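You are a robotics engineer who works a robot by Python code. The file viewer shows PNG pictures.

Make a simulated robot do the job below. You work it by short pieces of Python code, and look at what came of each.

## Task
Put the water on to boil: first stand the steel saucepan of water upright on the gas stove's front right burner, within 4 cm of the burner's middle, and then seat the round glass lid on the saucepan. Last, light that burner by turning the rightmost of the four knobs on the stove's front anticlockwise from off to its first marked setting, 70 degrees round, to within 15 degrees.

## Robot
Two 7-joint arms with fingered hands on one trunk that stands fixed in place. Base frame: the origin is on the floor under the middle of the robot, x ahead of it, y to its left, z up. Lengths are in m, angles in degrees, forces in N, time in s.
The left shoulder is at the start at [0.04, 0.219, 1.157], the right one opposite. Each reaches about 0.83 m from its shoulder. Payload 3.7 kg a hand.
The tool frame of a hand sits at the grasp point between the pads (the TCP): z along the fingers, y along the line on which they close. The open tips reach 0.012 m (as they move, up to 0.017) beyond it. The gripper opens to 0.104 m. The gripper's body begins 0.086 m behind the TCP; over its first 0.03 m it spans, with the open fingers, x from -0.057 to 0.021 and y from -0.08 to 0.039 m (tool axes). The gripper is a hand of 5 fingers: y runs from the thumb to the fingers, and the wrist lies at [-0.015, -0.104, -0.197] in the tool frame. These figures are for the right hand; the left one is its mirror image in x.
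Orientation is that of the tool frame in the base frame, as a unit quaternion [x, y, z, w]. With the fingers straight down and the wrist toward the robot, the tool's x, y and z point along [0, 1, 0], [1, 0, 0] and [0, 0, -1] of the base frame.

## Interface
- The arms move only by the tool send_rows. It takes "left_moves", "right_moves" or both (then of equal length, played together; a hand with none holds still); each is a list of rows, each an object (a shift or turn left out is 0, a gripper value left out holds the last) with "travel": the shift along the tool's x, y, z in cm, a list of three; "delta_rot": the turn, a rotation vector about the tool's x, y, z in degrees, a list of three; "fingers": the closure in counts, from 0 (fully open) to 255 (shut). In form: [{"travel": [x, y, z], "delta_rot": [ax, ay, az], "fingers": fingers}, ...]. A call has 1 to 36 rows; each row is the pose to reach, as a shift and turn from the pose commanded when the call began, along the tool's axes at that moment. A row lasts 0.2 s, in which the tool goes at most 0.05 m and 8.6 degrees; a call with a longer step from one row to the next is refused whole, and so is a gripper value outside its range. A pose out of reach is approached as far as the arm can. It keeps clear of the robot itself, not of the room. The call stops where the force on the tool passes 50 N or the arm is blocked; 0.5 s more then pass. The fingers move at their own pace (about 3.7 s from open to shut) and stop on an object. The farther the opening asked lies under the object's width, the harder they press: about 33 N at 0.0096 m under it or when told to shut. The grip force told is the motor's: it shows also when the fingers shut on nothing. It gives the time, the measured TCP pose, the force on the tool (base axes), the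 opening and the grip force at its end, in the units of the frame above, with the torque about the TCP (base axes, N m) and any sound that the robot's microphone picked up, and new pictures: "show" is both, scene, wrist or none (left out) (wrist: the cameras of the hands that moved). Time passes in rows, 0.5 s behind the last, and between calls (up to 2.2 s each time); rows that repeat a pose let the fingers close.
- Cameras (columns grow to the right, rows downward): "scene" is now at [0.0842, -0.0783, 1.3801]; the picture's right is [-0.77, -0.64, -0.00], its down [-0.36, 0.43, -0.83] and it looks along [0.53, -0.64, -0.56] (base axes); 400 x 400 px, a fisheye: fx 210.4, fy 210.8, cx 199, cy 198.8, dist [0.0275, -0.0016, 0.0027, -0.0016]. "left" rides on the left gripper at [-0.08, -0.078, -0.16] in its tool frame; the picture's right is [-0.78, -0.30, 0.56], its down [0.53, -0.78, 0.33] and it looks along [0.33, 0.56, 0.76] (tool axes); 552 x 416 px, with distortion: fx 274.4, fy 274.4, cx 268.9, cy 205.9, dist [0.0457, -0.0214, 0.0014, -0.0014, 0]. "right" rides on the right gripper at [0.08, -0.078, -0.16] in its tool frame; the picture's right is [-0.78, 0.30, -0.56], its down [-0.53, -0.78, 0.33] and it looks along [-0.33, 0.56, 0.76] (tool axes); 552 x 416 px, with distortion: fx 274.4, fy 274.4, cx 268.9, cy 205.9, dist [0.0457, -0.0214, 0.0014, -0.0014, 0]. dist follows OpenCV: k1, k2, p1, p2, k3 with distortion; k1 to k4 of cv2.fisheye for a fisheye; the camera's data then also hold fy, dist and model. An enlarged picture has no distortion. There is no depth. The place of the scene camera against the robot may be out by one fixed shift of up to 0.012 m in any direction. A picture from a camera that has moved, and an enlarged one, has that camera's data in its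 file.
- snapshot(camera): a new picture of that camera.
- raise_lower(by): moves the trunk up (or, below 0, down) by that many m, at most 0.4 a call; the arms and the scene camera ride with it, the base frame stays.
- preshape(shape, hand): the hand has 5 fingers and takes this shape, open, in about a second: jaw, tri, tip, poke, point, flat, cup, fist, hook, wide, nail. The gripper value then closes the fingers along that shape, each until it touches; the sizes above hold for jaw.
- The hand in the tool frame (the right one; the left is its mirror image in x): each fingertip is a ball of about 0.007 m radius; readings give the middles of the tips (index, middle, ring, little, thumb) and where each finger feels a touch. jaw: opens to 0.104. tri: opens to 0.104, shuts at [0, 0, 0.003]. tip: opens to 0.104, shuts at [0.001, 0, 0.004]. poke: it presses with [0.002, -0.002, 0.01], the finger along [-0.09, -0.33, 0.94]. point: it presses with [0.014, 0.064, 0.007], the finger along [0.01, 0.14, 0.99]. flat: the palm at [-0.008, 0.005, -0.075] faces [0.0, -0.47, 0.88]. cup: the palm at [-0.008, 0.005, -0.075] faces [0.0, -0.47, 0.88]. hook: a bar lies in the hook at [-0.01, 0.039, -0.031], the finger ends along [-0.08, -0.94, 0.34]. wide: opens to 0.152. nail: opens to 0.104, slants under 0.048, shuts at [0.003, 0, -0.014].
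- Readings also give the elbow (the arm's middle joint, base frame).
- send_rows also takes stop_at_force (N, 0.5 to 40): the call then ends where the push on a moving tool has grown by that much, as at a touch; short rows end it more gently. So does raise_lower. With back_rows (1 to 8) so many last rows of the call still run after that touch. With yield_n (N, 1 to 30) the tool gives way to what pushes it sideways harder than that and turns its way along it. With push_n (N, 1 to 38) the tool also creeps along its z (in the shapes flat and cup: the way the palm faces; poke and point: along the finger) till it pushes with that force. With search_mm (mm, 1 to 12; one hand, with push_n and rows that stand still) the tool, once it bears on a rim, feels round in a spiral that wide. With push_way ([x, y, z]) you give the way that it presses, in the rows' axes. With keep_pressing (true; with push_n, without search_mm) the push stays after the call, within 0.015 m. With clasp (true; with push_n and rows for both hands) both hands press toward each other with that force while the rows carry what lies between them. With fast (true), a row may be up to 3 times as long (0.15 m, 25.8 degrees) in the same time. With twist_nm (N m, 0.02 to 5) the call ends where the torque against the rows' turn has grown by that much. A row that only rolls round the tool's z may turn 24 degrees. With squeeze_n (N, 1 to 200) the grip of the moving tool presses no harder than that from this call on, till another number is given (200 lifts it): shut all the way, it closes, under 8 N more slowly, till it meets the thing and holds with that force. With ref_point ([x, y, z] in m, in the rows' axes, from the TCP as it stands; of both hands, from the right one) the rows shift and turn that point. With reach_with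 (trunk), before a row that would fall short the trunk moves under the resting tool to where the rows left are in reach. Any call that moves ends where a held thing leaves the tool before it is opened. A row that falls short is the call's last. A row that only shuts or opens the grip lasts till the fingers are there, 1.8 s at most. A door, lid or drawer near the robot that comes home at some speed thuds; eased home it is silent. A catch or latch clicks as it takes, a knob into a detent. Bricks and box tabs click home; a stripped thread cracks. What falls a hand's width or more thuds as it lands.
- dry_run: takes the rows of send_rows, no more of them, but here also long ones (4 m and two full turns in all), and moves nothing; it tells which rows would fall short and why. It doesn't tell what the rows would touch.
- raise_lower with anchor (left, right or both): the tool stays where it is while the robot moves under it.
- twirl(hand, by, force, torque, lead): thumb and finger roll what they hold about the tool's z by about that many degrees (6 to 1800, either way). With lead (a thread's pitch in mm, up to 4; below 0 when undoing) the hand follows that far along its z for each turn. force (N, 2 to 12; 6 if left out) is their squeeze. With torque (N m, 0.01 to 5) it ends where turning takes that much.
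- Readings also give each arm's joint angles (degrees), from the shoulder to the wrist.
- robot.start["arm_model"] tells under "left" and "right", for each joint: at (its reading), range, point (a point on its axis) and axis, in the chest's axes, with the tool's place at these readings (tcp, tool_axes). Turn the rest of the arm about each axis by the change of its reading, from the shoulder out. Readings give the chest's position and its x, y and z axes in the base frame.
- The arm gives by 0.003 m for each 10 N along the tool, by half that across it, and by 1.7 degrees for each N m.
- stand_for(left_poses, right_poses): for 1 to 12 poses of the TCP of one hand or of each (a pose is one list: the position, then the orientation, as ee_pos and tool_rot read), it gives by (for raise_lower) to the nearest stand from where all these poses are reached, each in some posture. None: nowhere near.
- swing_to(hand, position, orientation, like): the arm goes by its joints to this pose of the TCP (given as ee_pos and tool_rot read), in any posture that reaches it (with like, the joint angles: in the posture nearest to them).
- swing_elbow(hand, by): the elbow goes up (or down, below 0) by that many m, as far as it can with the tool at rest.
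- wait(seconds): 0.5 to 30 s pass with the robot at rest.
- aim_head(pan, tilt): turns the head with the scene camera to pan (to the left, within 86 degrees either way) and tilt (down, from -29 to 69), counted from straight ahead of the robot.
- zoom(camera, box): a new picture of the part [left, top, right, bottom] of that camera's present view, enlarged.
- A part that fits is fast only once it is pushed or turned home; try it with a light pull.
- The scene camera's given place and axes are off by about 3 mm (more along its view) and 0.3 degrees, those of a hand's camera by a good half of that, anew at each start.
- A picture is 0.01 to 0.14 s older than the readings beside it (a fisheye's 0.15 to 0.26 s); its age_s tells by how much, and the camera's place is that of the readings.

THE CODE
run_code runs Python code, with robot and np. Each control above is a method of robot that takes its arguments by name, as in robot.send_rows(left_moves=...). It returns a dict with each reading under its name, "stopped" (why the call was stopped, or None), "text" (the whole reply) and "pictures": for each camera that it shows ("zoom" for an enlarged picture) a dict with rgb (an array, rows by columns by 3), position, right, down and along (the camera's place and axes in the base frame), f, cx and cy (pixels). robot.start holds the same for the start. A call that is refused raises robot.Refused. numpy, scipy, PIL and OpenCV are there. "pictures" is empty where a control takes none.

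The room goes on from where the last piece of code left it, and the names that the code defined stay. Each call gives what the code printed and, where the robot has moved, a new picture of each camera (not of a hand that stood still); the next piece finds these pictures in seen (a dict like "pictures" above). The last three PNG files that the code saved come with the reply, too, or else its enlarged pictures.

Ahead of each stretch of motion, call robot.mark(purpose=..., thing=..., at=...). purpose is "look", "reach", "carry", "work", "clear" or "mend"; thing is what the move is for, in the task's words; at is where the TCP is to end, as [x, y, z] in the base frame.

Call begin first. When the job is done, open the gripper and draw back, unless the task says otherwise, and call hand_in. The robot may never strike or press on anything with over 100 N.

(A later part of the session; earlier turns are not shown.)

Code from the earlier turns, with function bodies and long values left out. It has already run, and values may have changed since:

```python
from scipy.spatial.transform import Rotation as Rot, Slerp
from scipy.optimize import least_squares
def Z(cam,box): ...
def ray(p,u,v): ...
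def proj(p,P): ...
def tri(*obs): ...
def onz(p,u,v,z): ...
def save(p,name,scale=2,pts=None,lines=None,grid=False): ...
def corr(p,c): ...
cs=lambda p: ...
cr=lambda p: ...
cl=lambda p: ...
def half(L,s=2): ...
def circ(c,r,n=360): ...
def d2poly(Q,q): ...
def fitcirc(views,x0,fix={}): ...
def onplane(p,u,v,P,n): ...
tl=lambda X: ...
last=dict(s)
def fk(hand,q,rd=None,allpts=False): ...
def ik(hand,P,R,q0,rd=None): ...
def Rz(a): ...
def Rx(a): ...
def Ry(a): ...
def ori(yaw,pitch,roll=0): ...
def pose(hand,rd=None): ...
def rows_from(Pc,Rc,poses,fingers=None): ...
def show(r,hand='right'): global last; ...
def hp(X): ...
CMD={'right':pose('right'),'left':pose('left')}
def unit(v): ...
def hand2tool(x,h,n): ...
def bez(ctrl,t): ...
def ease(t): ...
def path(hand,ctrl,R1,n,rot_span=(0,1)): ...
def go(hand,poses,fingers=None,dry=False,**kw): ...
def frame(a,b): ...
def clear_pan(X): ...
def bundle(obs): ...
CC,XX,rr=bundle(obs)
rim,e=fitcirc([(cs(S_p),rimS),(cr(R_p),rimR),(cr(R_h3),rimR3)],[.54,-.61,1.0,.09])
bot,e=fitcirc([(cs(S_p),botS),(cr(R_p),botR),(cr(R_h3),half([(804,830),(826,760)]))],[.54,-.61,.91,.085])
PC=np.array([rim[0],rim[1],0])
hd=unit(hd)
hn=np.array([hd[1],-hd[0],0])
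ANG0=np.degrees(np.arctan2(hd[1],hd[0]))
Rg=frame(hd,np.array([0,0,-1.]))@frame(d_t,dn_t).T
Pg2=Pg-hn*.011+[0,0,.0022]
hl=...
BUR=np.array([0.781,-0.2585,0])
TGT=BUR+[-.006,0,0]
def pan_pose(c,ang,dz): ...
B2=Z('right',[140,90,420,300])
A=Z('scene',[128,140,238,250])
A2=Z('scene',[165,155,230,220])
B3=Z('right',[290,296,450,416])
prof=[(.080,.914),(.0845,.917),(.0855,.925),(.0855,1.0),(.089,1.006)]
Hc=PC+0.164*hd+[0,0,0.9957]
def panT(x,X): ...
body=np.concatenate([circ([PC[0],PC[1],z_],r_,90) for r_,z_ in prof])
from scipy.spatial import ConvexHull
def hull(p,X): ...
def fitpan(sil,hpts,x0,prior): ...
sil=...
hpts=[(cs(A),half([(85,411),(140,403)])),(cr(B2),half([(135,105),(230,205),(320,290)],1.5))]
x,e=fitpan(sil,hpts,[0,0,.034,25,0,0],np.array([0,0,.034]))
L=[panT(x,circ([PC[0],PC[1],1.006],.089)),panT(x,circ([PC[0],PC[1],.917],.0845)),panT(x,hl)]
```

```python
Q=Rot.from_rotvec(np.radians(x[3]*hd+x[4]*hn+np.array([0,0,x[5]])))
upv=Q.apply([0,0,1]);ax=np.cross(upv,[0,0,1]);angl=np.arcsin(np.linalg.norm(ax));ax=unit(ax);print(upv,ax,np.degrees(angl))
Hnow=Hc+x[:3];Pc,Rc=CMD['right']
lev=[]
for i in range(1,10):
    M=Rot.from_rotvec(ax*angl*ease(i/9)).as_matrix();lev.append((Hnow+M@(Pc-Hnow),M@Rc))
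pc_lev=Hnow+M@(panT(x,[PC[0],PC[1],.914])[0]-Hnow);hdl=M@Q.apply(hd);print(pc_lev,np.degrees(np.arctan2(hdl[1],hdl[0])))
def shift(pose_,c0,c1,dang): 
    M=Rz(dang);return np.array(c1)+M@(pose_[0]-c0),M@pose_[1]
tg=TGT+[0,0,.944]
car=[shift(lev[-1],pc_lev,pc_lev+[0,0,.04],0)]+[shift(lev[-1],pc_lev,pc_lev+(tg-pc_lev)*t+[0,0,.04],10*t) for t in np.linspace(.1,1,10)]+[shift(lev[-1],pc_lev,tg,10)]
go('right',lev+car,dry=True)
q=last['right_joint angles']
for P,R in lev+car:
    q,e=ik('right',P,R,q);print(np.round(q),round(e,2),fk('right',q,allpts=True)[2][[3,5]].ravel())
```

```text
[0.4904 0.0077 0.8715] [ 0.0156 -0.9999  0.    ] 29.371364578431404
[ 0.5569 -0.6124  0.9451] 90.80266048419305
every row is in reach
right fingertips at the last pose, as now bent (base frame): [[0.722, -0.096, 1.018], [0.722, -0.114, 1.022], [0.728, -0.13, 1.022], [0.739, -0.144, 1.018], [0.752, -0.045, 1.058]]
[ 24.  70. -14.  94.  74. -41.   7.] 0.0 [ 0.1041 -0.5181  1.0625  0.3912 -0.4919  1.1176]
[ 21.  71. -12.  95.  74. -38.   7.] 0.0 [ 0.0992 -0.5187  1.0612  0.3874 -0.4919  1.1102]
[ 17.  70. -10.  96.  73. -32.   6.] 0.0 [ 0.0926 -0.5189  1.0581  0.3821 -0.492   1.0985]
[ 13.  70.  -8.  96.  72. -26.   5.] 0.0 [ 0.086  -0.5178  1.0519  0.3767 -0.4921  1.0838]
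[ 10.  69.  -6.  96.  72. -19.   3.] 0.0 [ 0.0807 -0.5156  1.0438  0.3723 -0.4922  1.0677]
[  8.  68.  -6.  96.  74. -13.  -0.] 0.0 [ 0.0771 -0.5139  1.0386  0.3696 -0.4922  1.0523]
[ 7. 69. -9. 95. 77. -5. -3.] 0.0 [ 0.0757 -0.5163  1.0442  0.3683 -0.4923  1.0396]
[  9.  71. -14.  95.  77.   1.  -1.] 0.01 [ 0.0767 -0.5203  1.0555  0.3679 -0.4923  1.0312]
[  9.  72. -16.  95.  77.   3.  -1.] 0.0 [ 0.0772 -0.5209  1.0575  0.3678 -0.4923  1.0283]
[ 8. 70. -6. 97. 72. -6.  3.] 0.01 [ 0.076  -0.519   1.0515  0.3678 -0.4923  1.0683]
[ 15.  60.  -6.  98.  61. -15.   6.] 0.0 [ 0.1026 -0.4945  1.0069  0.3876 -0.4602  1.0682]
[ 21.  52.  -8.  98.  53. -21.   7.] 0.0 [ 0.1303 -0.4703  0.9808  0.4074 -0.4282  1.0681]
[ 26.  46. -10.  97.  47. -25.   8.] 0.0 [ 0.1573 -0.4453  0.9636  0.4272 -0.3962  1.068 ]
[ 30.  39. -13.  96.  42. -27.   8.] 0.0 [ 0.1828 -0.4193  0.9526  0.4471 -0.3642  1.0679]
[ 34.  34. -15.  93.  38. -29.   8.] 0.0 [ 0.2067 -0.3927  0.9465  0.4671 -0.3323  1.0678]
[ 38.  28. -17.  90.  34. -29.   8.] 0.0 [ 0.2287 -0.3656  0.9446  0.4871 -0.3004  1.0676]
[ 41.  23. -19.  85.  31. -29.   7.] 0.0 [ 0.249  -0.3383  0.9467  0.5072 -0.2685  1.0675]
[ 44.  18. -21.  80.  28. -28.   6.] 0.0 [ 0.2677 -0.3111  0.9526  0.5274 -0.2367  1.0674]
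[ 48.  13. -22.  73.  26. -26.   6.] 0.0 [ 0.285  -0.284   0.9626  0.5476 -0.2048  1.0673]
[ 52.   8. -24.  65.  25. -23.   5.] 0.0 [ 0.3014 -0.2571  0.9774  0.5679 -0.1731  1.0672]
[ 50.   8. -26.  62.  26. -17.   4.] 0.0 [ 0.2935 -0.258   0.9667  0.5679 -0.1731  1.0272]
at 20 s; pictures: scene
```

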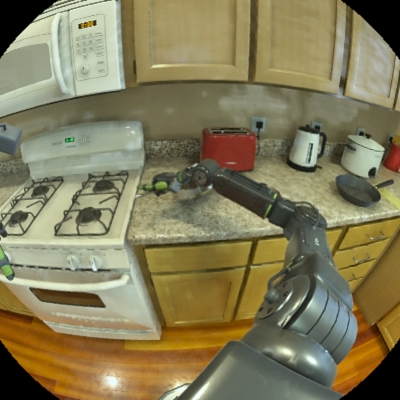

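```python
robot.mark(purpose='mend',thing='steel saucepan of water',at=[float(v) for v in lev[-1][0]])
r=go('right',lev)
print([hp(np.array(t)) for t in last['right_fingertips']])
xl=np.r_[x[:3],0,0,5.5]
L=[panT(xl,circ([PC[0],PC[1],1.006],.089)),panT(xl,circ([PC[0],PC[1],.917],.0845)),panT(xl,hl)]
A=Z('scene',[128,140,238,250]);save(cs(A),'a.png',2,lines=L)
save(cr(seen['right']) if False else cr(robot.snapshot(camera='right')['pictures']['right']),'b.png',2,lines=L)
```

```text
time_s: 22.1
right_ee_pos: [0.582, -0.4391, 0.9889]
right_tool_rot: [0.599, 0.671, 0.354, 0.255]
right_contact_force: [1.3, -0.1, -8.5]
right_wrist_torque: [1.28, -0.36, -0.03]
right_finger_gap: 0.0002
right_grasp_force: 33.5
right_shape: hook
right_fingertips: [[0.0072, -0.009, -0.0605], [-0.0096, -0.0077, -0.0671], [-0.0267, -0.0077, -0.0699], [-0.0427, -0.0077, -0.0632], [0.049, 0.0505, -0.044]]
right_touch: [[0.0076, 0.0079, -0.0435], [-0.0102, -0.0031, -0.065], [-0.0283, 0.0118, -0.0524], [-0.0428, -0.0042, -0.064], [0.0328, 0.0073, -0.0614]]
right_joint angles: [6.4, 69.0, -9.9, 95.6, 75.6, -0.3, -2.3]
right_elbow: [0.0723, -0.5148, 1.0448]
right joints allow a turn about the tool's z of: [0.0, 0.0]
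trunk travel left (down, up): [-0.394, 0.077]
chest position: [0.0025, -0.0041, 1.157]
chest axes: [[1.0, 0.0, -0.0026], [0.0, 1.0, 0.003], [0.0026, -0.003, 1.0]]
head pan, tilt: [-50.3, 34.1]
err mm [ 0.0519  1.1105 -0.7083] deg [ 0.2409  0.2386 -0.1816]
[array([ 0.0072, -0.0055,  0.0194]), array([-0.0096, -0.0075,  0.0129]), array([-0.0267, -0.0088,  0.0105]), array([-0.0427, -0.0057,  0.0164]), array([0.049 , 0.0547, 0.006 ])]
at 22 s; pictures: scene, right, a.png, b.png
```

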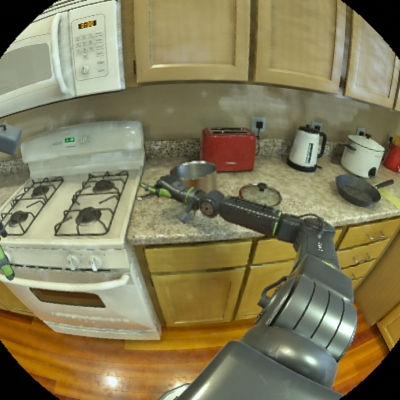

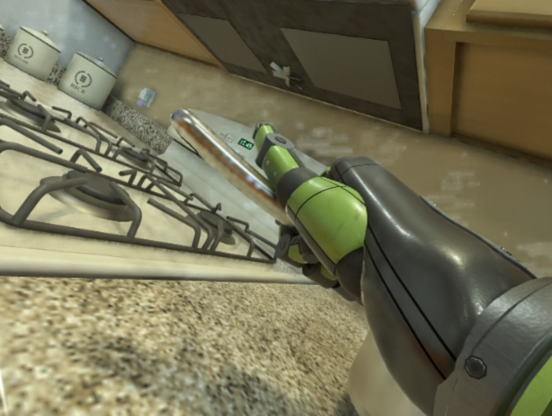

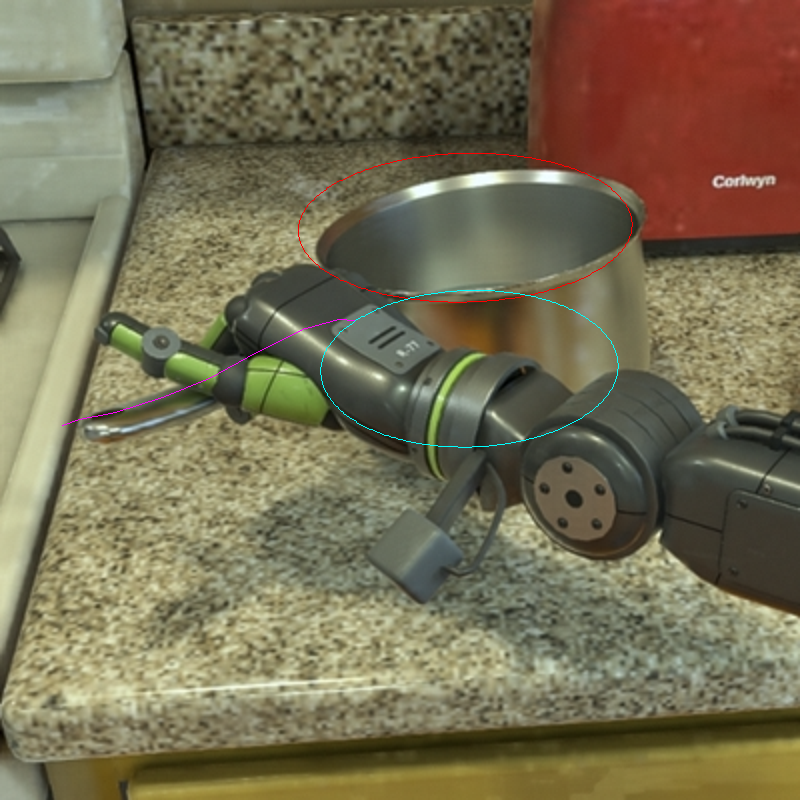

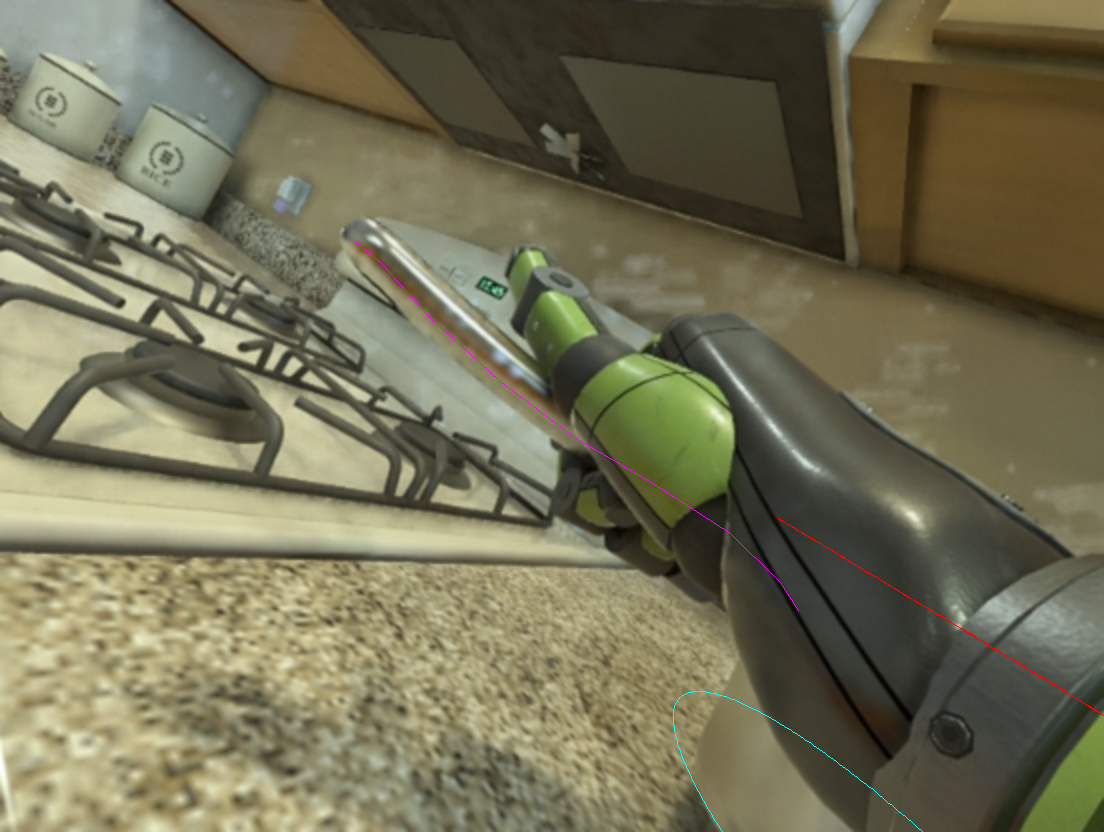

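```python
RF=robot.snapshot(camera='right')['pictures']['right']
rimC=circ([PC[0],PC[1],1.006],.089)
def fitpan(sil,hpts,rims,x0,prior,ps=.003):
    def res(x):
        r=[]
        for p,L in sil:
            Q=hull(p,panT(x,body));r+=[d2poly(Q,np.array(q)) for q in L]
        for p,L in hpts:
            Q=proj(p,panT(x,hl));r+=[d2poly(Q,np.array(q))/3 for q in L]
        for p,L in rims:
            Q=proj(p,panT(x,rimC));r+=[d2poly(Q,np.array(q)) for q in L]
        return np.r_[r,(x[:3]-prior)/ps]
    o=least_squares(res,x0,x_scale=[.01]*3+[5]*3);return o.x,np.round(o.fun,1)
x2,e=fitpan([(cs(A),half([(645,290),(649,350)])),(cr(RF),half([(696,775),(703,810),(715,712),(735,668)]))],[(cs(A),half([(100,428),(150,419),(195,404)])),(cr(RF),half([(375,248),(450,325),(520,390)]))],[(cs(A),half([(317,252),(345,214),(420,183),(520,169),(600,177),(646,213),(620,252),(550,286),(460,301)]))],np.r_[x[:3],10,0,3],x[:3]);print(x2,e,panT(x2,body)[:,2].min())
L=[panT(x2,rimC),panT(x2,circ([PC[0],PC[1],.917],.0845)),panT(x2,hl)]
save(cs(A),'a.png',2,lines=L);save(cr(RF),'b.png',2,lines=L)
```

```text
[-0.0111 -0.0044  0.029   6.924   0.3688  5.9542] [-2.1 -0.2 -1.5  1.6 -1.6 -1.2  0.7  1.   0.8 -1.4 -1.4 -1.5 -0.6  0.5
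  0.2 -0.5 -0.9  1.1  1.3 -1.3 -2.3 -3.1 -2.  -0.7] 0.9318922992461771
at 22 s; pictures: a.png, b.png
```

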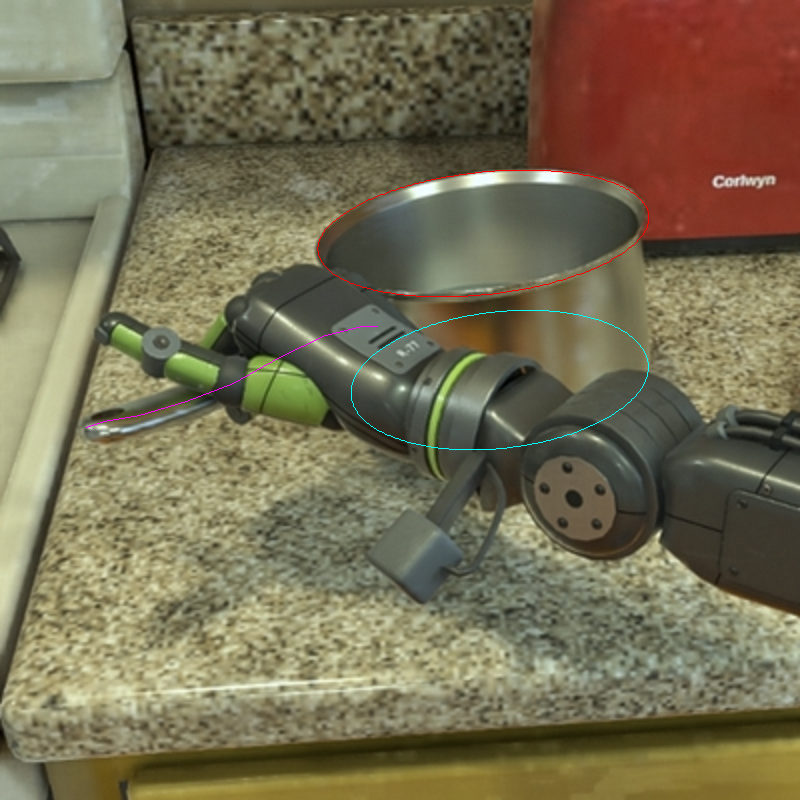

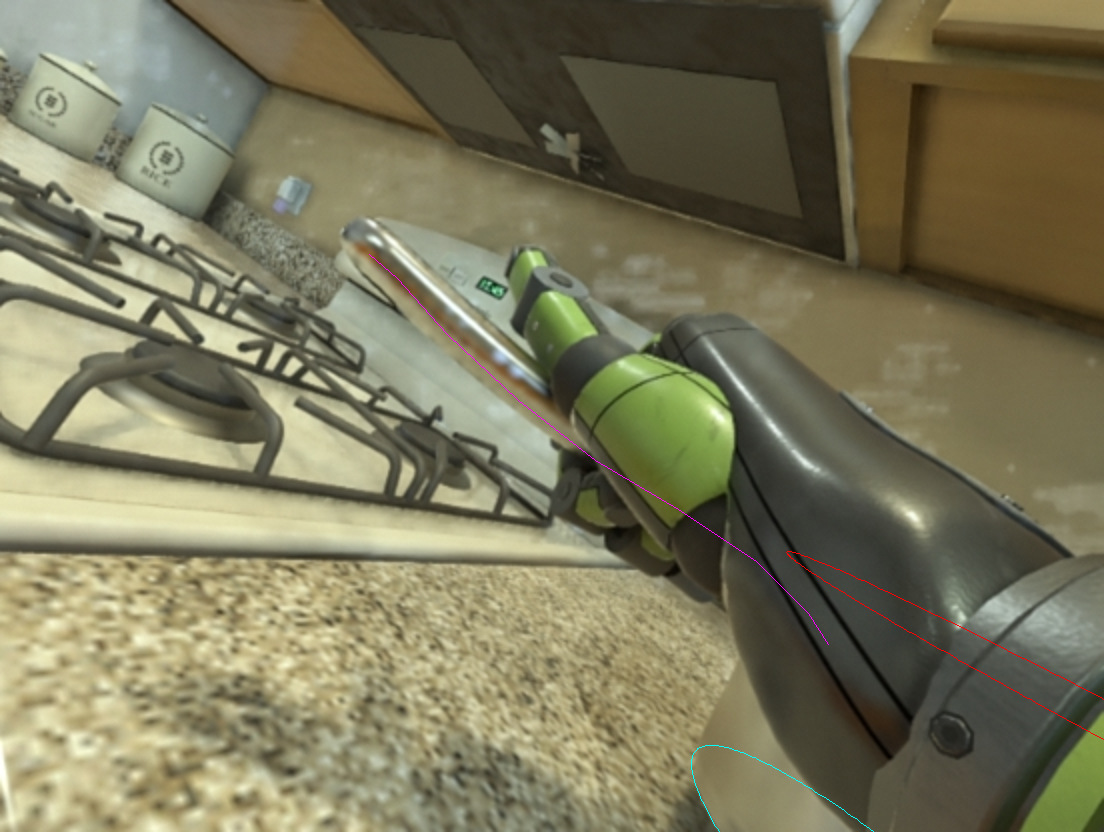

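```python
def pan_state(x):
    Q=Rot.from_rotvec(np.radians(x[3]*hd+x[4]*hn+np.array([0,0,x[5]])))
    return panT(x,[PC[0],PC[1],.914])[0],Q
c0,Q0=pan_state(x2);Q1=Rot.from_euler('z',98-ANG0,degrees=True)
Pc,Rc=CMD['right']
upv=Q0.apply([0,0,1]);ax=np.cross(upv,[0,0,1]);Ql=Rot.from_rotvec(unit(ax)*np.arcsin(np.linalg.norm(ax)))
dyaw=np.degrees((Q1*(Ql*Q0).inv()).as_rotvec());print(c0,dyaw)
c1=TGT+[0,0,.963]
C=[c0,c0+[0,0,.10],(c0+c1)/2+[-.015,.01,.05],c1+[0,0,.05],c1]
tt=np.linspace(0,1,400);X=np.array([bez(C,t) for t in tt]);Ls=np.r_[0,np.cumsum(np.linalg.norm(np.diff(X,axis=0),axis=1))];Ls/=Ls[-1]
car=[];n=22
for i in range(1,n+1):
    u=ease(i/n);c=bez(C,np.interp(u,Ls,tt))
    M=Rz(dyaw[2]*u)@Rot.from_rotvec(Ql.as_rotvec()*ease(min(1,i/8))).as_matrix()
    car.append((c+M@(Pc-c0),M@Rc))
    if i%2==0: print(c,car[-1][0]+car[-1][1]@np.array([-.015,-.104,-.197]))
d=robot.dry_run(right_moves=rows_from(*CMD['right'],car))['text'];print(d)
if 'every row' in d:
    robot.mark(purpose='carry',thing='steel saucepan of water',at=[float(v) for v in car[-1][0]-[0,0,.02]])
    r=go('right',car)
    Hn=c1+Q1.apply(Hc-[PC[0],PC[1],.914]);x3=np.r_[Hn-Hc,0,0,98-ANG0]
    L=[panT(x3,rimC),panT(x3,circ([PC[0],PC[1],.917],.0845)),panT(x3,hl)]
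    A=Z('scene',[10,150,130,270]);save(cs(A),'a.png',2.5,lines=L)
    RF=robot.snapshot(camera='right')['pictures']['right'];save(cr(RF),'b.png',2,lines=L)
    LF=robot.snapshot(camera='left')['pictures']['left'];save(cl(LF),'c.png',2,lines=L)
```

```text
[ 0.5389 -0.6176  0.9415] [0.     0.     6.8065]
[ 0.5393 -0.6169  0.9511] [ 0.3669 -0.4917  1.0348]
[ 0.5455 -0.6058  0.9755] [ 0.3688 -0.4816  1.0513]
[ 0.5649 -0.5724  0.9961] [ 0.3838 -0.45    1.0639]
[ 0.5937 -0.5247  1.006 ] [ 0.4097 -0.4048  1.0705]
[ 0.6281 -0.4701  1.009 ] [ 0.4422 -0.3532  1.0735]
[ 0.665  -0.4137  1.0076] [ 0.4771 -0.2999  1.0721]
[ 0.7012 -0.3603  1.0033] [ 0.5115 -0.2496  1.0678]
[ 0.7336 -0.3143  0.9964] [ 0.5424 -0.2064  1.0608]
[ 0.7589 -0.2797  0.9863] [ 0.5665 -0.1738  1.0508]
[ 0.7732 -0.2609  0.9719] [ 0.58   -0.1564  1.0364]
[ 0.775  -0.2585  0.963 ] [ 0.5816 -0.1545  1.0275]
every row is in reach
right fingertips at the last pose, as now bent (base frame): [[0.735, -0.087, 1.038], [0.735, -0.106, 1.042], [0.737, -0.123, 1.042], [0.748, -0.136, 1.039], [0.768, -0.038, 1.083]]
time_s: 27.0
right_ee_pos: [0.7912, -0.0783, 1.0144]
right_tool_rot: [0.534, 0.69, 0.402, 0.278]
right_contact_force: [0.2, 0.2, -8.1]
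right_wrist_torque: [1.36, -0.22, 0.01]
right_finger_gap: 0.0001
right_grasp_force: 32.6
right_shape: hook
right_fingertips: [[0.0072, -0.009, -0.0605], [-0.0104, -0.0081, -0.0679], [-0.0269, -0.0086, -0.072], [-0.0432, -0.0097, -0.0687], [0.0468, 0.051, -0.0437]]
right_touch: [[0.0081, 0.0063, -0.044], [-0.0102, -0.0041, -0.0662], [-0.0268, 0.0095, -0.0539], [-0.0445, -0.0072, -0.0679], [0.0327, 0.0079, -0.0607]]
right_joint angles: [50.8, 1.8, -18.2, 57.1, 22.2, -10.0, -3.7]
right_elbow: [0.2982, -0.2251, 0.9721]
right joints allow a turn about the tool's z of: [20.0, -10.0]
trunk travel left (down, up): [-0.394, 0.077]
chest position: [0.0052, 0.0, 1.1562]
chest axes: [[1.0, 0.0, -0.0042], [0.0, 1.0, 0.0005], [0.0042, -0.0005, 1.0]]
head pan, tilt: [-50.3, 34.1]
err mm [ 0.4886 -0.8441  0.316 ] deg [-0.1378  0.0205 -0.1929]
at 27 s; pictures: scene, right, a.png, b.png, c.png
```

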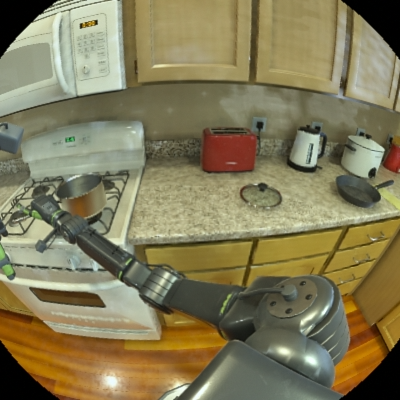

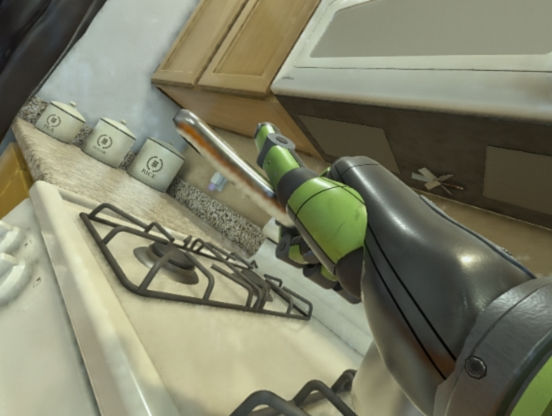

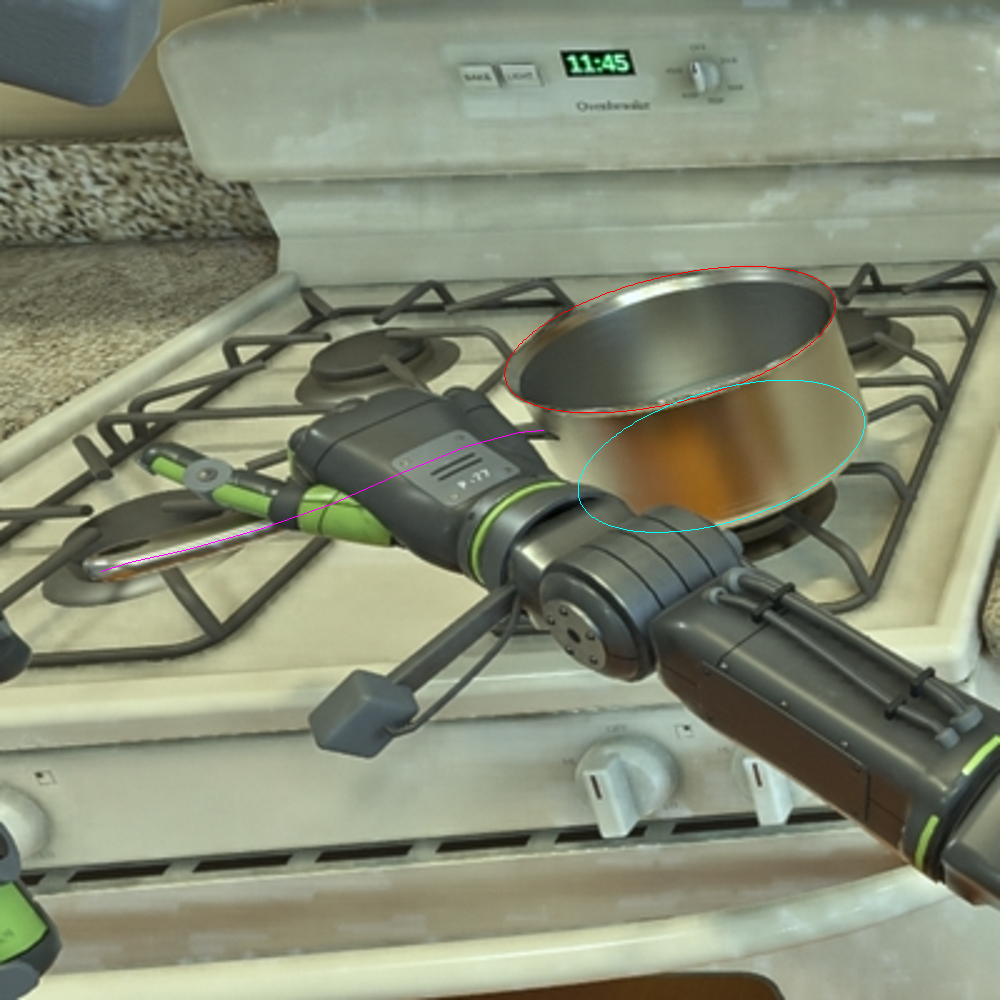

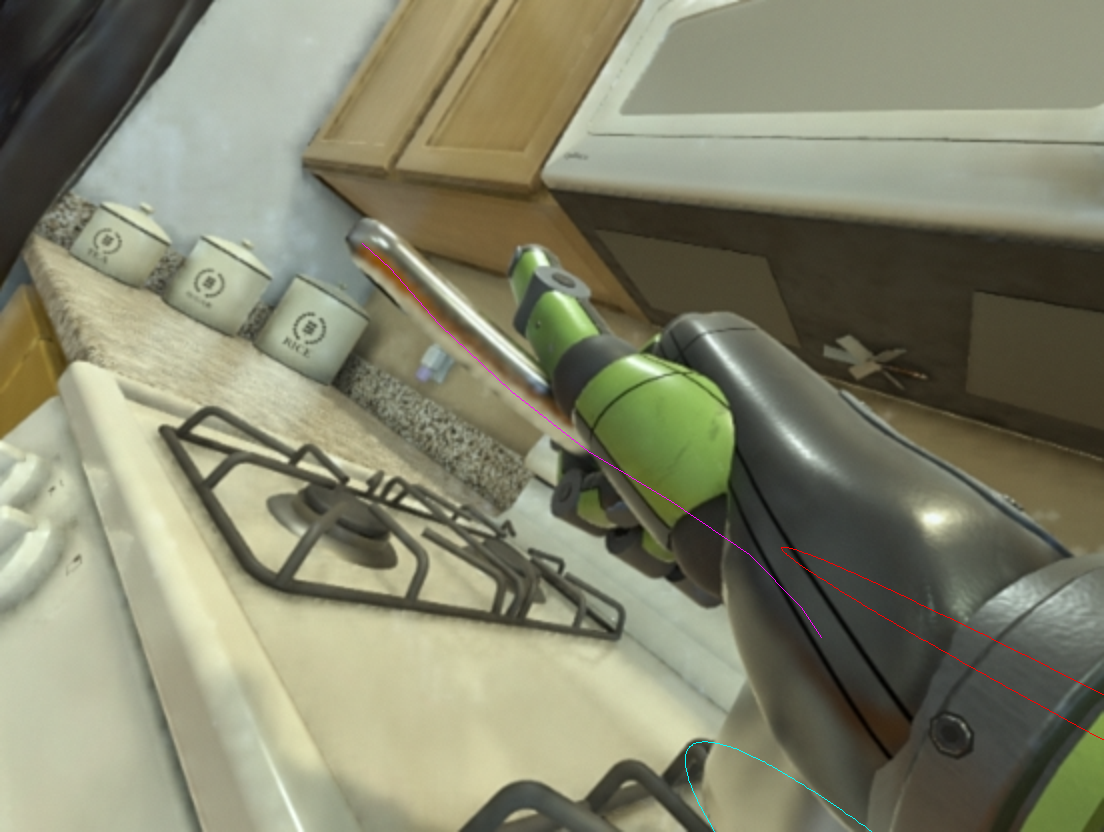

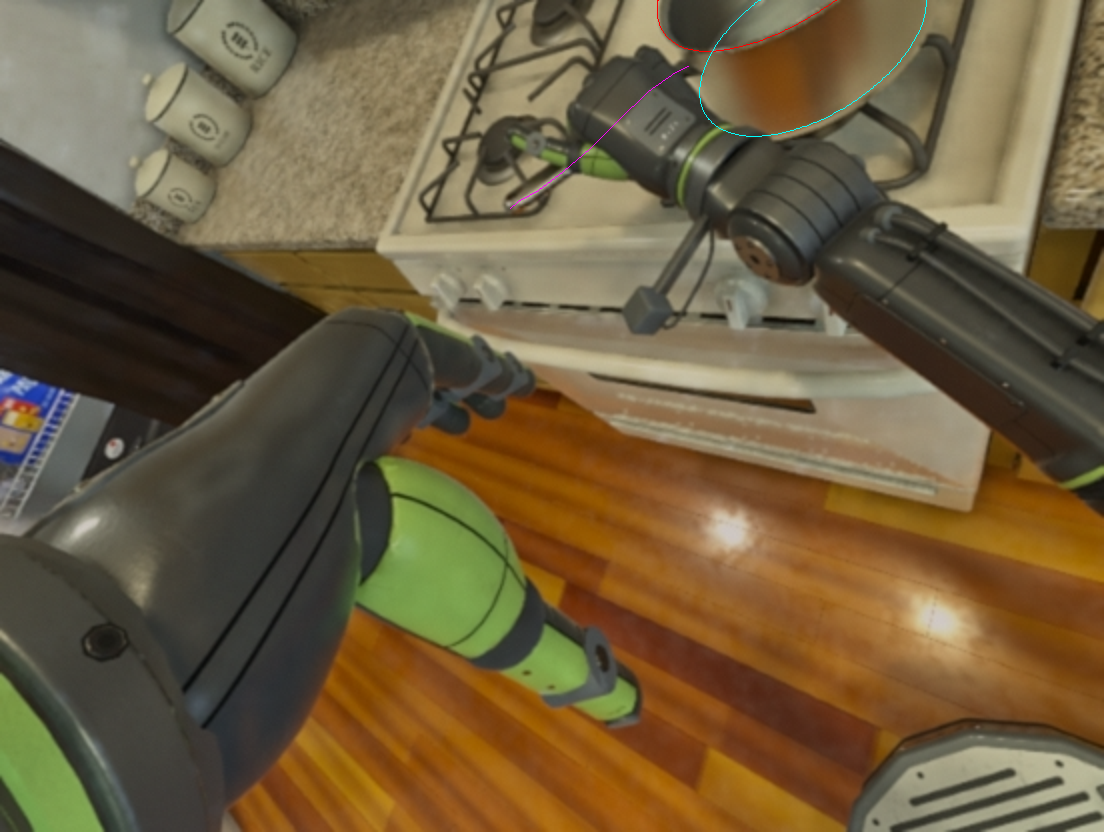

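```python
Pc,Rc=CMD['right']
r=go('right',[(Pc-[0,0,dz],Rc) for dz in (.004,.009,.013,.016,.019,.021,.023,.025,.027)],stop_at_force=6)
```

```text
time_s: 29.2
right_ee_pos: [0.7906, -0.0774, 0.989]
right_tool_rot: [0.531, 0.692, 0.399, 0.282]
right_contact_force: [1.0, 0.2, -3.8]
right_wrist_torque: [0.81, -0.28, 0.02]
right_finger_gap: 0.0001
right_grasp_force: 32.9
right_shape: hook
right_fingertips: [[0.0072, -0.009, -0.0605], [-0.0104, -0.0081, -0.0679], [-0.0269, -0.0086, -0.072], [-0.0432, -0.0097, -0.0687], [0.0468, 0.051, -0.0437]]
right_touch: [[0.0085, 0.0083, -0.0437], [-0.0103, -0.0038, -0.0663], [-0.0272, 0.0103, -0.0535], [-0.0436, -0.007, -0.0689], [0.0325, 0.0067, -0.0606]]
right_joint angles: [49.9, 2.2, -20.3, 54.1, 23.0, -5.7, -4.0]
right_elbow: [0.2977, -0.2264, 0.9685]
right joints allow a turn about the tool's z of: [20.0, -60.0]
trunk travel left (down, up): [-0.394, 0.077]
chest position: [0.004, -0.0002, 1.1564]
chest axes: [[1.0, 0.0001, -0.0034], [-0.0001, 1.0, 0.0003], [0.0034, -0.0003, 1.0]]
head pan, tilt: [-50.3, 34.1]
err mm [-0.1114  0.0559  1.916 ] deg [-0.8073 -0.1879 -0.1135]
at 29 s; pictures: scene, right
```

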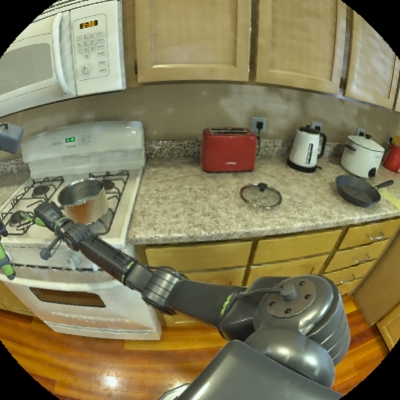

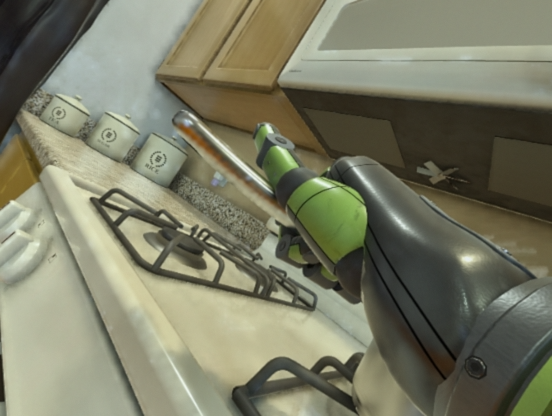

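```python
Pc,Rc=CMD['right']
r=go('right',[(Pc-[0,0,dz],Rc) for dz in (.0015,.003)])
if r['right_contact_force'][2]>-3:
    robot.mark(purpose='clear',thing='steel saucepan of water',at=[float(v) for v in Pc+[0.01,0,.1]])
    r=go('right',[CMD['right']],fingers=0)
    print([hp(np.array(t)) for t in last['right_fingertips']])
x3[2]-=.02
L=[panT(x3,rimC),panT(x3,circ([PC[0],PC[1],.917],.0845)),panT(x3,hl)]
A=Z('scene',[10,150,130,270]);save(cs(A),'a.png',2.5,lines=L)
RF=robot.snapshot(camera='right')['pictures']['right'];save(cr(RF),'b.png',2,lines=L)
LZ=Z('left',[240,0,480,180]);save(cl(LZ),'c.png',2,lines=L)
```

```text
time_s: 29.8
right_ee_pos: [0.7893, -0.0764, 0.9891]
right_tool_rot: [0.53, 0.694, 0.397, 0.284]
right_contact_force: [-0.8, 1.8, -1.1]
right_wrist_torque: [0.59, -0.19, -0.06]
right_finger_gap: 0.0001
right_grasp_force: 33.3
right_shape: hook
right_fingertips: [[0.0072, -0.009, -0.0605], [-0.0098, -0.0088, -0.0678], [-0.0269, -0.0086, -0.072], [-0.042, -0.0111, -0.0695], [0.0477, 0.051, -0.0435]]
right_touch: [[0.0067, -0.0045, -0.0589], [-0.0102, -0.0049, -0.0665], [-0.0269, 0.0087, -0.055], [-0.0441, -0.0069, -0.0689], [0.033, 0.0071, -0.0615]]
right_joint angles: [50.1, 2.4, -20.9, 53.6, 23.3, -5.4, -4.0]
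right_elbow: [0.2947, -0.2253, 0.9688]
right joints allow a turn about the tool's z of: [20.0, -60.0]
trunk travel left (down, up): [-0.394, 0.077]
chest position: [0.0021, -0.0002, 1.157]
chest axes: [[1.0, 0.0001, -0.0028], [-0.0001, 1.0, 0.0], [0.0028, 0.0, 1.0]]
head pan, tilt: [-50.3, 34.1]
err mm [-1.4114  1.0559  5.016 ] deg [-1.2112 -0.2067 -0.0681]
time_s: 32.0
right_ee_pos: [0.7902, -0.0771, 0.9915]
right_tool_rot: [0.527, 0.696, 0.393, 0.288]
right_contact_force: [0.0, -1.9, 2.4]
right_mean force: [-0.5, -0.96, 0.11]
right_wrist_torque: [0.14, 0.11, 0.06]
right_finger_gap: 0.0401
right_grasp_force: 0.0
right_shape: hook
right_fingertips: [[0.008, 0.0331, -0.0167], [-0.0092, 0.037, -0.0099], [-0.0292, 0.0303, -0.0158], [-0.0467, 0.021, -0.0306], [0.0486, 0.0474, -0.042]]
right_touch: [-, -, -, -, [0.0372, 0.0092, -0.0557]]
right_joint angles: [50.3, 2.4, -20.9, 53.8, 22.9, -6.0, -4.3]
right_elbow: [0.2938, -0.2248, 0.9694]
right joints allow a turn about the tool's z of: [20.0, -70.0]
trunk travel left (down, up): [-0.394, 0.077]
chest position: [0.0017, -0.0006, 1.1569]
chest axes: [[1.0, 0.0, -0.0024], [0.0, 1.0, 0.0003], [0.0024, -0.0003, 1.0]]
head pan, tilt: [-50.3, 34.1]
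err mm [-0.5114  0.3559  7.416 ] deg [-1.9605 -0.3541 -0.0204]
[array([0.008 , 0.0522, 0.0383]), array([-0.0092,  0.0589,  0.0424]), array([-0.0292,  0.0502,  0.0404]), array([-0.0467,  0.035 ,  0.0317]), array([0.0486, 0.0529, 0.0092])]
at 32 s; pictures: scene, right, a.png, b.png, c.png
```

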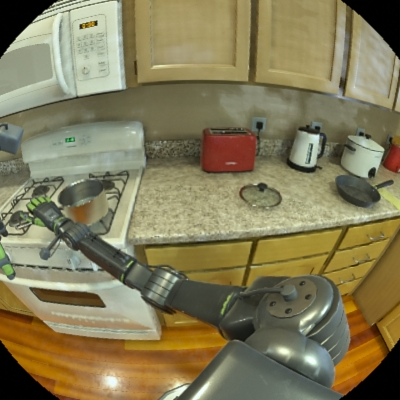

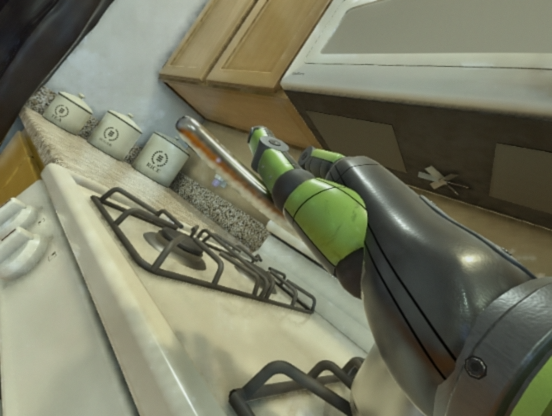

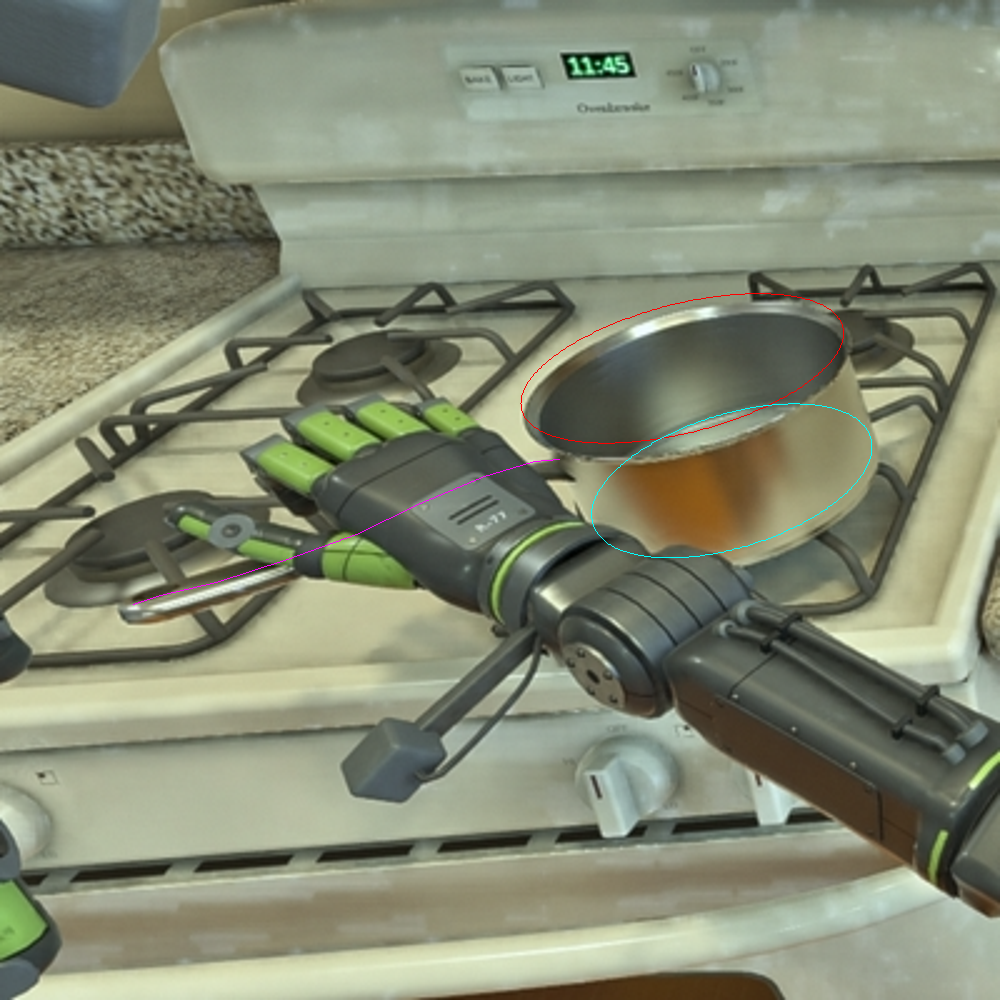

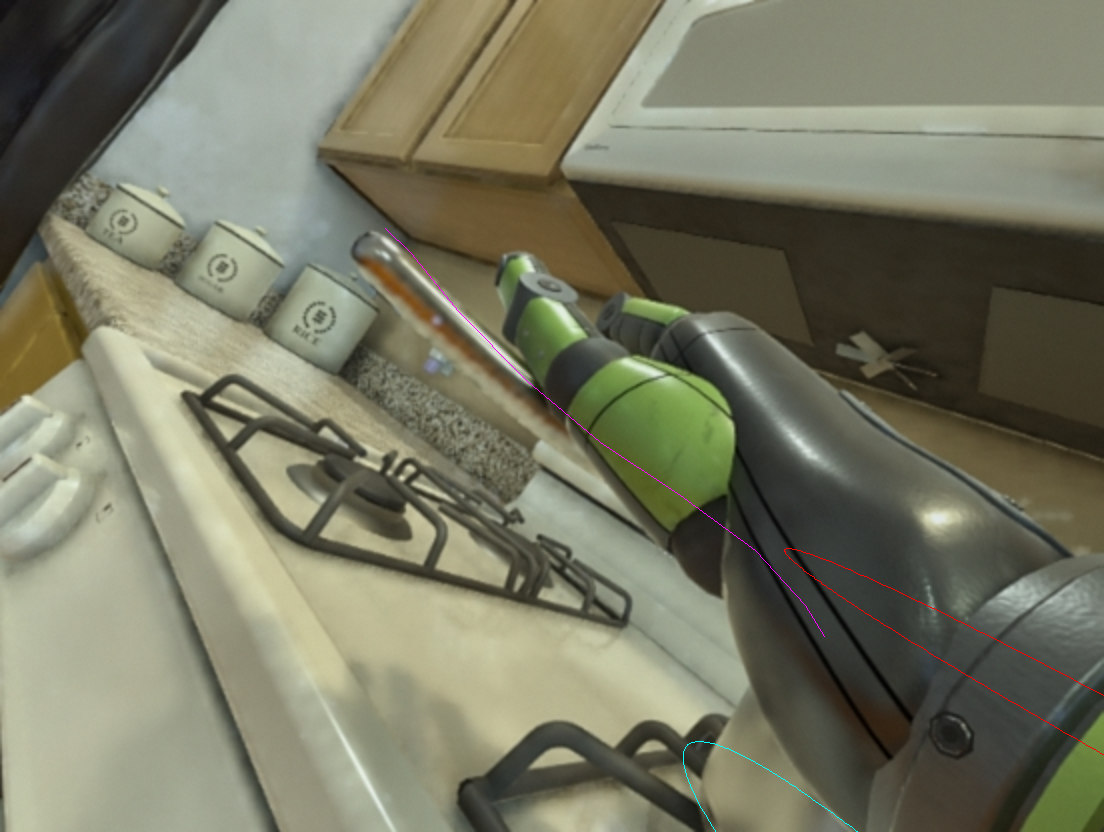

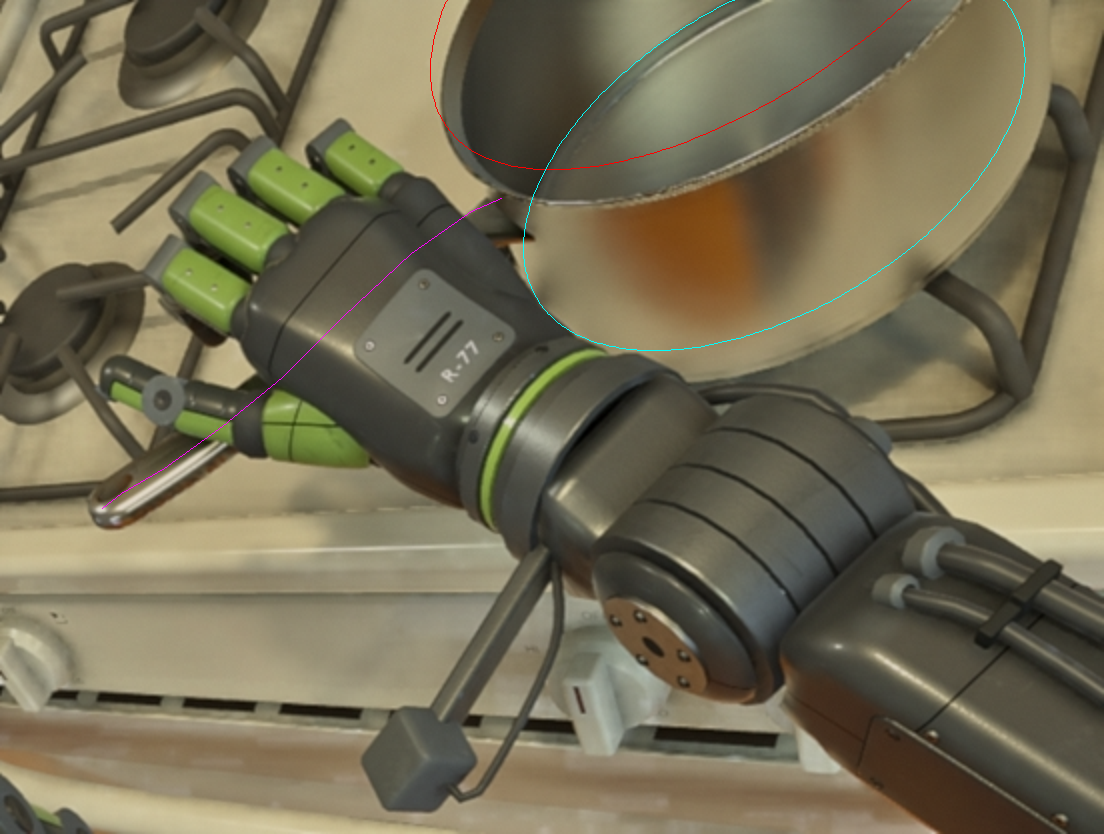

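```python
def trap(t,a=.25):
    v=1/(1-a)
    if t<a: return v*(t/2-a/(2*np.pi)*np.sin(np.pi*t/a))
    if t>1-a: return 1-trap(1-t,a)
    return v*(a/2+t-a)
def path2(start,ctrl,R1,n,rot_span=(0,1),a=.25):
    Pc,Rc=start;C=[Pc]+list(ctrl)
    tt=np.linspace(0,1,400);X=np.array([bez(C,t) for t in tt]);L=np.r_[0,np.cumsum(np.linalg.norm(np.diff(X,axis=0),axis=1))];L/=L[-1]
    sl=Slerp([0,1],Rot.from_matrix([Rc,R1]));out=[]
    for i in range(1,n+1):
        u=trap(i/n,a);w=trap(float(np.clip((u-rot_span[0])/(rot_span[1]-rot_span[0]),0,1)),.15)
        out.append((bez(C,np.interp(u,L,tt)),sl(np.clip(w,0,1)).as_matrix()))
    return out
def steps(start,ps):
    a=[start]+ps
    return max(np.linalg.norm(p[0]-q[0]) for p,q in zip(a[:-1],a[1:])),max(np.degrees(Rot.from_matrix(p[1].T@q[1]).magnitude()) for p,q in zip(a[:-1],a[1:]))
KN=np.array([.336,-.788,.965]);Rl=ori(-45,10)
st=pose('right');Pc=st[0]
hov=KN+[0,0,.085]
ps=path2(st,[Pc+[.005,0.005,.16],Pc+[-.03,0,.17],[.52,-.35,1.16],hov+[0.03,.1,.08],hov],Rl,29,(.05,.92),.22)
print(steps(st,ps))
for P,R in ps[:14]: print(P,P+R@np.array([-.0467,.021,-.0306]),P+R@np.array([-.015,-.104,-.197]))
back=path2((KN,Rl),[KN+[0,0,.2],[.55,-.45,1.17],[.762,-.26,1.16],[.762,-.26,1.076]],ori(-9,10),6)
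print(robot.dry_run(right_moves=rows_from(*st,ps+[(KN,Rl)]+back))['text'])
q=last['right_joint angles']
for P,R in (ps+[(KN,Rl)]+back)[1::2]:
    q,e=ik('right',P,R,q);print(np.round(q),round(e,2),fk('right',q,allpts=True)[2][[3,5]].ravel())
```

```text
(np.float64(0.04254148492524861), np.float64(4.5563682364184706))
[ 0.7902 -0.0771  0.9924] [ 0.7889 -0.1265  1.0257] [ 0.581  -0.1535  1.0071]
[ 0.7904 -0.0769  0.998 ] [ 0.7891 -0.1264  1.0314] [ 0.5811 -0.1534  1.0128]
[ 0.7906 -0.0765  1.0123] [ 0.7893 -0.126   1.0456] [ 0.5813 -0.153   1.027 ]
[ 0.7898 -0.0765  1.0367] [ 0.7885 -0.126   1.0701] [ 0.5805 -0.153   1.0515]
[ 0.7845 -0.0799  1.07  ] [ 0.7832 -0.1294  1.1033] [ 0.5752 -0.1559  1.0851]
[ 0.768  -0.0946  1.1032] [ 0.7662 -0.1441  1.1363] [ 0.5573 -0.1663  1.1217]
[ 0.7423 -0.1211  1.1238] [ 0.7395 -0.1709  1.1565] [ 0.5294 -0.1827  1.1506]
[ 0.7152 -0.1519  1.1347] [ 0.7111 -0.2019  1.167 ] [ 0.5006 -0.2012  1.1717]
[ 0.6884 -0.1844  1.1407] [ 0.683  -0.2345  1.1726] [ 0.4734 -0.2214  1.1882]
[ 0.6622 -0.2178  1.144 ] [ 0.6554 -0.2679  1.1756] [ 0.4481 -0.2427  1.2021]
[ 0.6367 -0.2517  1.1455] [ 0.6285 -0.3018  1.1768] [ 0.4247 -0.2648  1.2143]
[ 0.6117 -0.2862  1.1457] [ 0.6022 -0.3361  1.1769] [ 0.4031 -0.2876  1.2252]
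[ 0.5874 -0.3211  1.145 ] [ 0.5765 -0.3708  1.176 ] [ 0.3834 -0.3113  1.2351]
[ 0.5636 -0.3563  1.1434] [ 0.5513 -0.4057  1.1745] [ 0.3654 -0.3357  1.2441]
every row is in reach
right fingertips at the last pose, as now bent (base frame): [[0.794, -0.261, 1.084], [0.796, -0.279, 1.078], [0.786, -0.297, 1.082], [0.771, -0.313, 1.094], [0.811, -0.223, 1.113]]
[ 51.   3. -21.  53.  23.  -6.  -4.] 0.0 [ 0.2989 -0.2255  0.9727  0.5807 -0.1535  1.0126]
[ 53.   2. -18.  58.  21. -13.  -4.] 0.0 [ 0.3038 -0.2219  0.9796  0.5801 -0.1532  1.0513]
[ 53.   2. -13.  71.  15. -28.   0.] 0.0 [ 0.3053 -0.2248  0.9819  0.5569 -0.1665  1.1215]
[ 49.   4.  -8.  90.   9. -49.   6.] 0.0 [ 0.2936 -0.2385  0.9664  0.5001 -0.2013  1.1716]
[ 47.   8.  -2. 103.   7. -66.   9.] 0.0 [ 0.2845 -0.262   0.9588  0.4476 -0.2427  1.202 ]
[ 46.  13.   4. 112.   9. -81.  10.] 0.0 [ 0.2778 -0.2917  0.9596  0.4026 -0.2876  1.2252]
[ 46.  19.  11. 116.  11. -93.  10.] 0.0 [ 0.2702 -0.3258  0.9664  0.3649 -0.3356  1.2441]
[  46.   26.   18.  117.   13. -102.    8.] 0.0 [ 0.2585 -0.3619  0.9768  0.334  -0.387   1.2593]
[  46.   33.   25.  114.   15. -108.    5.] 0.0 [ 0.2408 -0.3976  0.9887  0.3097 -0.4421  1.2705]
[  45.   40.   31.  107.   14. -110.    2.] 0.0 [ 0.2181 -0.4303  1.0018  0.2917 -0.5012  1.277 ]
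[  43.   47.   35.   96.   13. -108.   -2.] 0.0 [ 0.1933 -0.4582  1.0169  0.2786 -0.5649  1.2767]
[  40.   52.   42.   84.   14. -100.  -10.] 0.0 [ 0.1701 -0.4769  1.0272  0.2536 -0.6351  1.2599]
[ 39.  55.  47.  74.  15. -93. -16.] 0.0 [ 0.1559 -0.4872  1.0352  0.2339 -0.6851  1.2375]
[ 38.  56.  49.  70.  16. -90. -18.] 0.0 [ 0.1518 -0.4901  1.0376  0.2286 -0.7011  1.2267]
[ 29.  48.  58.  71.  15. -82. -21.] 0.0 [ 0.1465 -0.4649  0.9884  0.2284 -0.7017  1.1412]
[  51.   48.   33.   84.   14. -104.  -11.] 0.0 [ 0.2093 -0.4619  1.0442  0.2969 -0.6019  1.2869]
[  72.   19.    5.   75.    2. -101.   -0.] 0.0 [ 0.3323 -0.3205  1.0844  0.4946 -0.373   1.3233]
[ 82.   4.  -1.  36.  -2. -71.   6.] 0.01 [ 0.3567 -0.2399  1.1323  0.6243 -0.2534  1.2522]
at 32 s; pictures: scene
```

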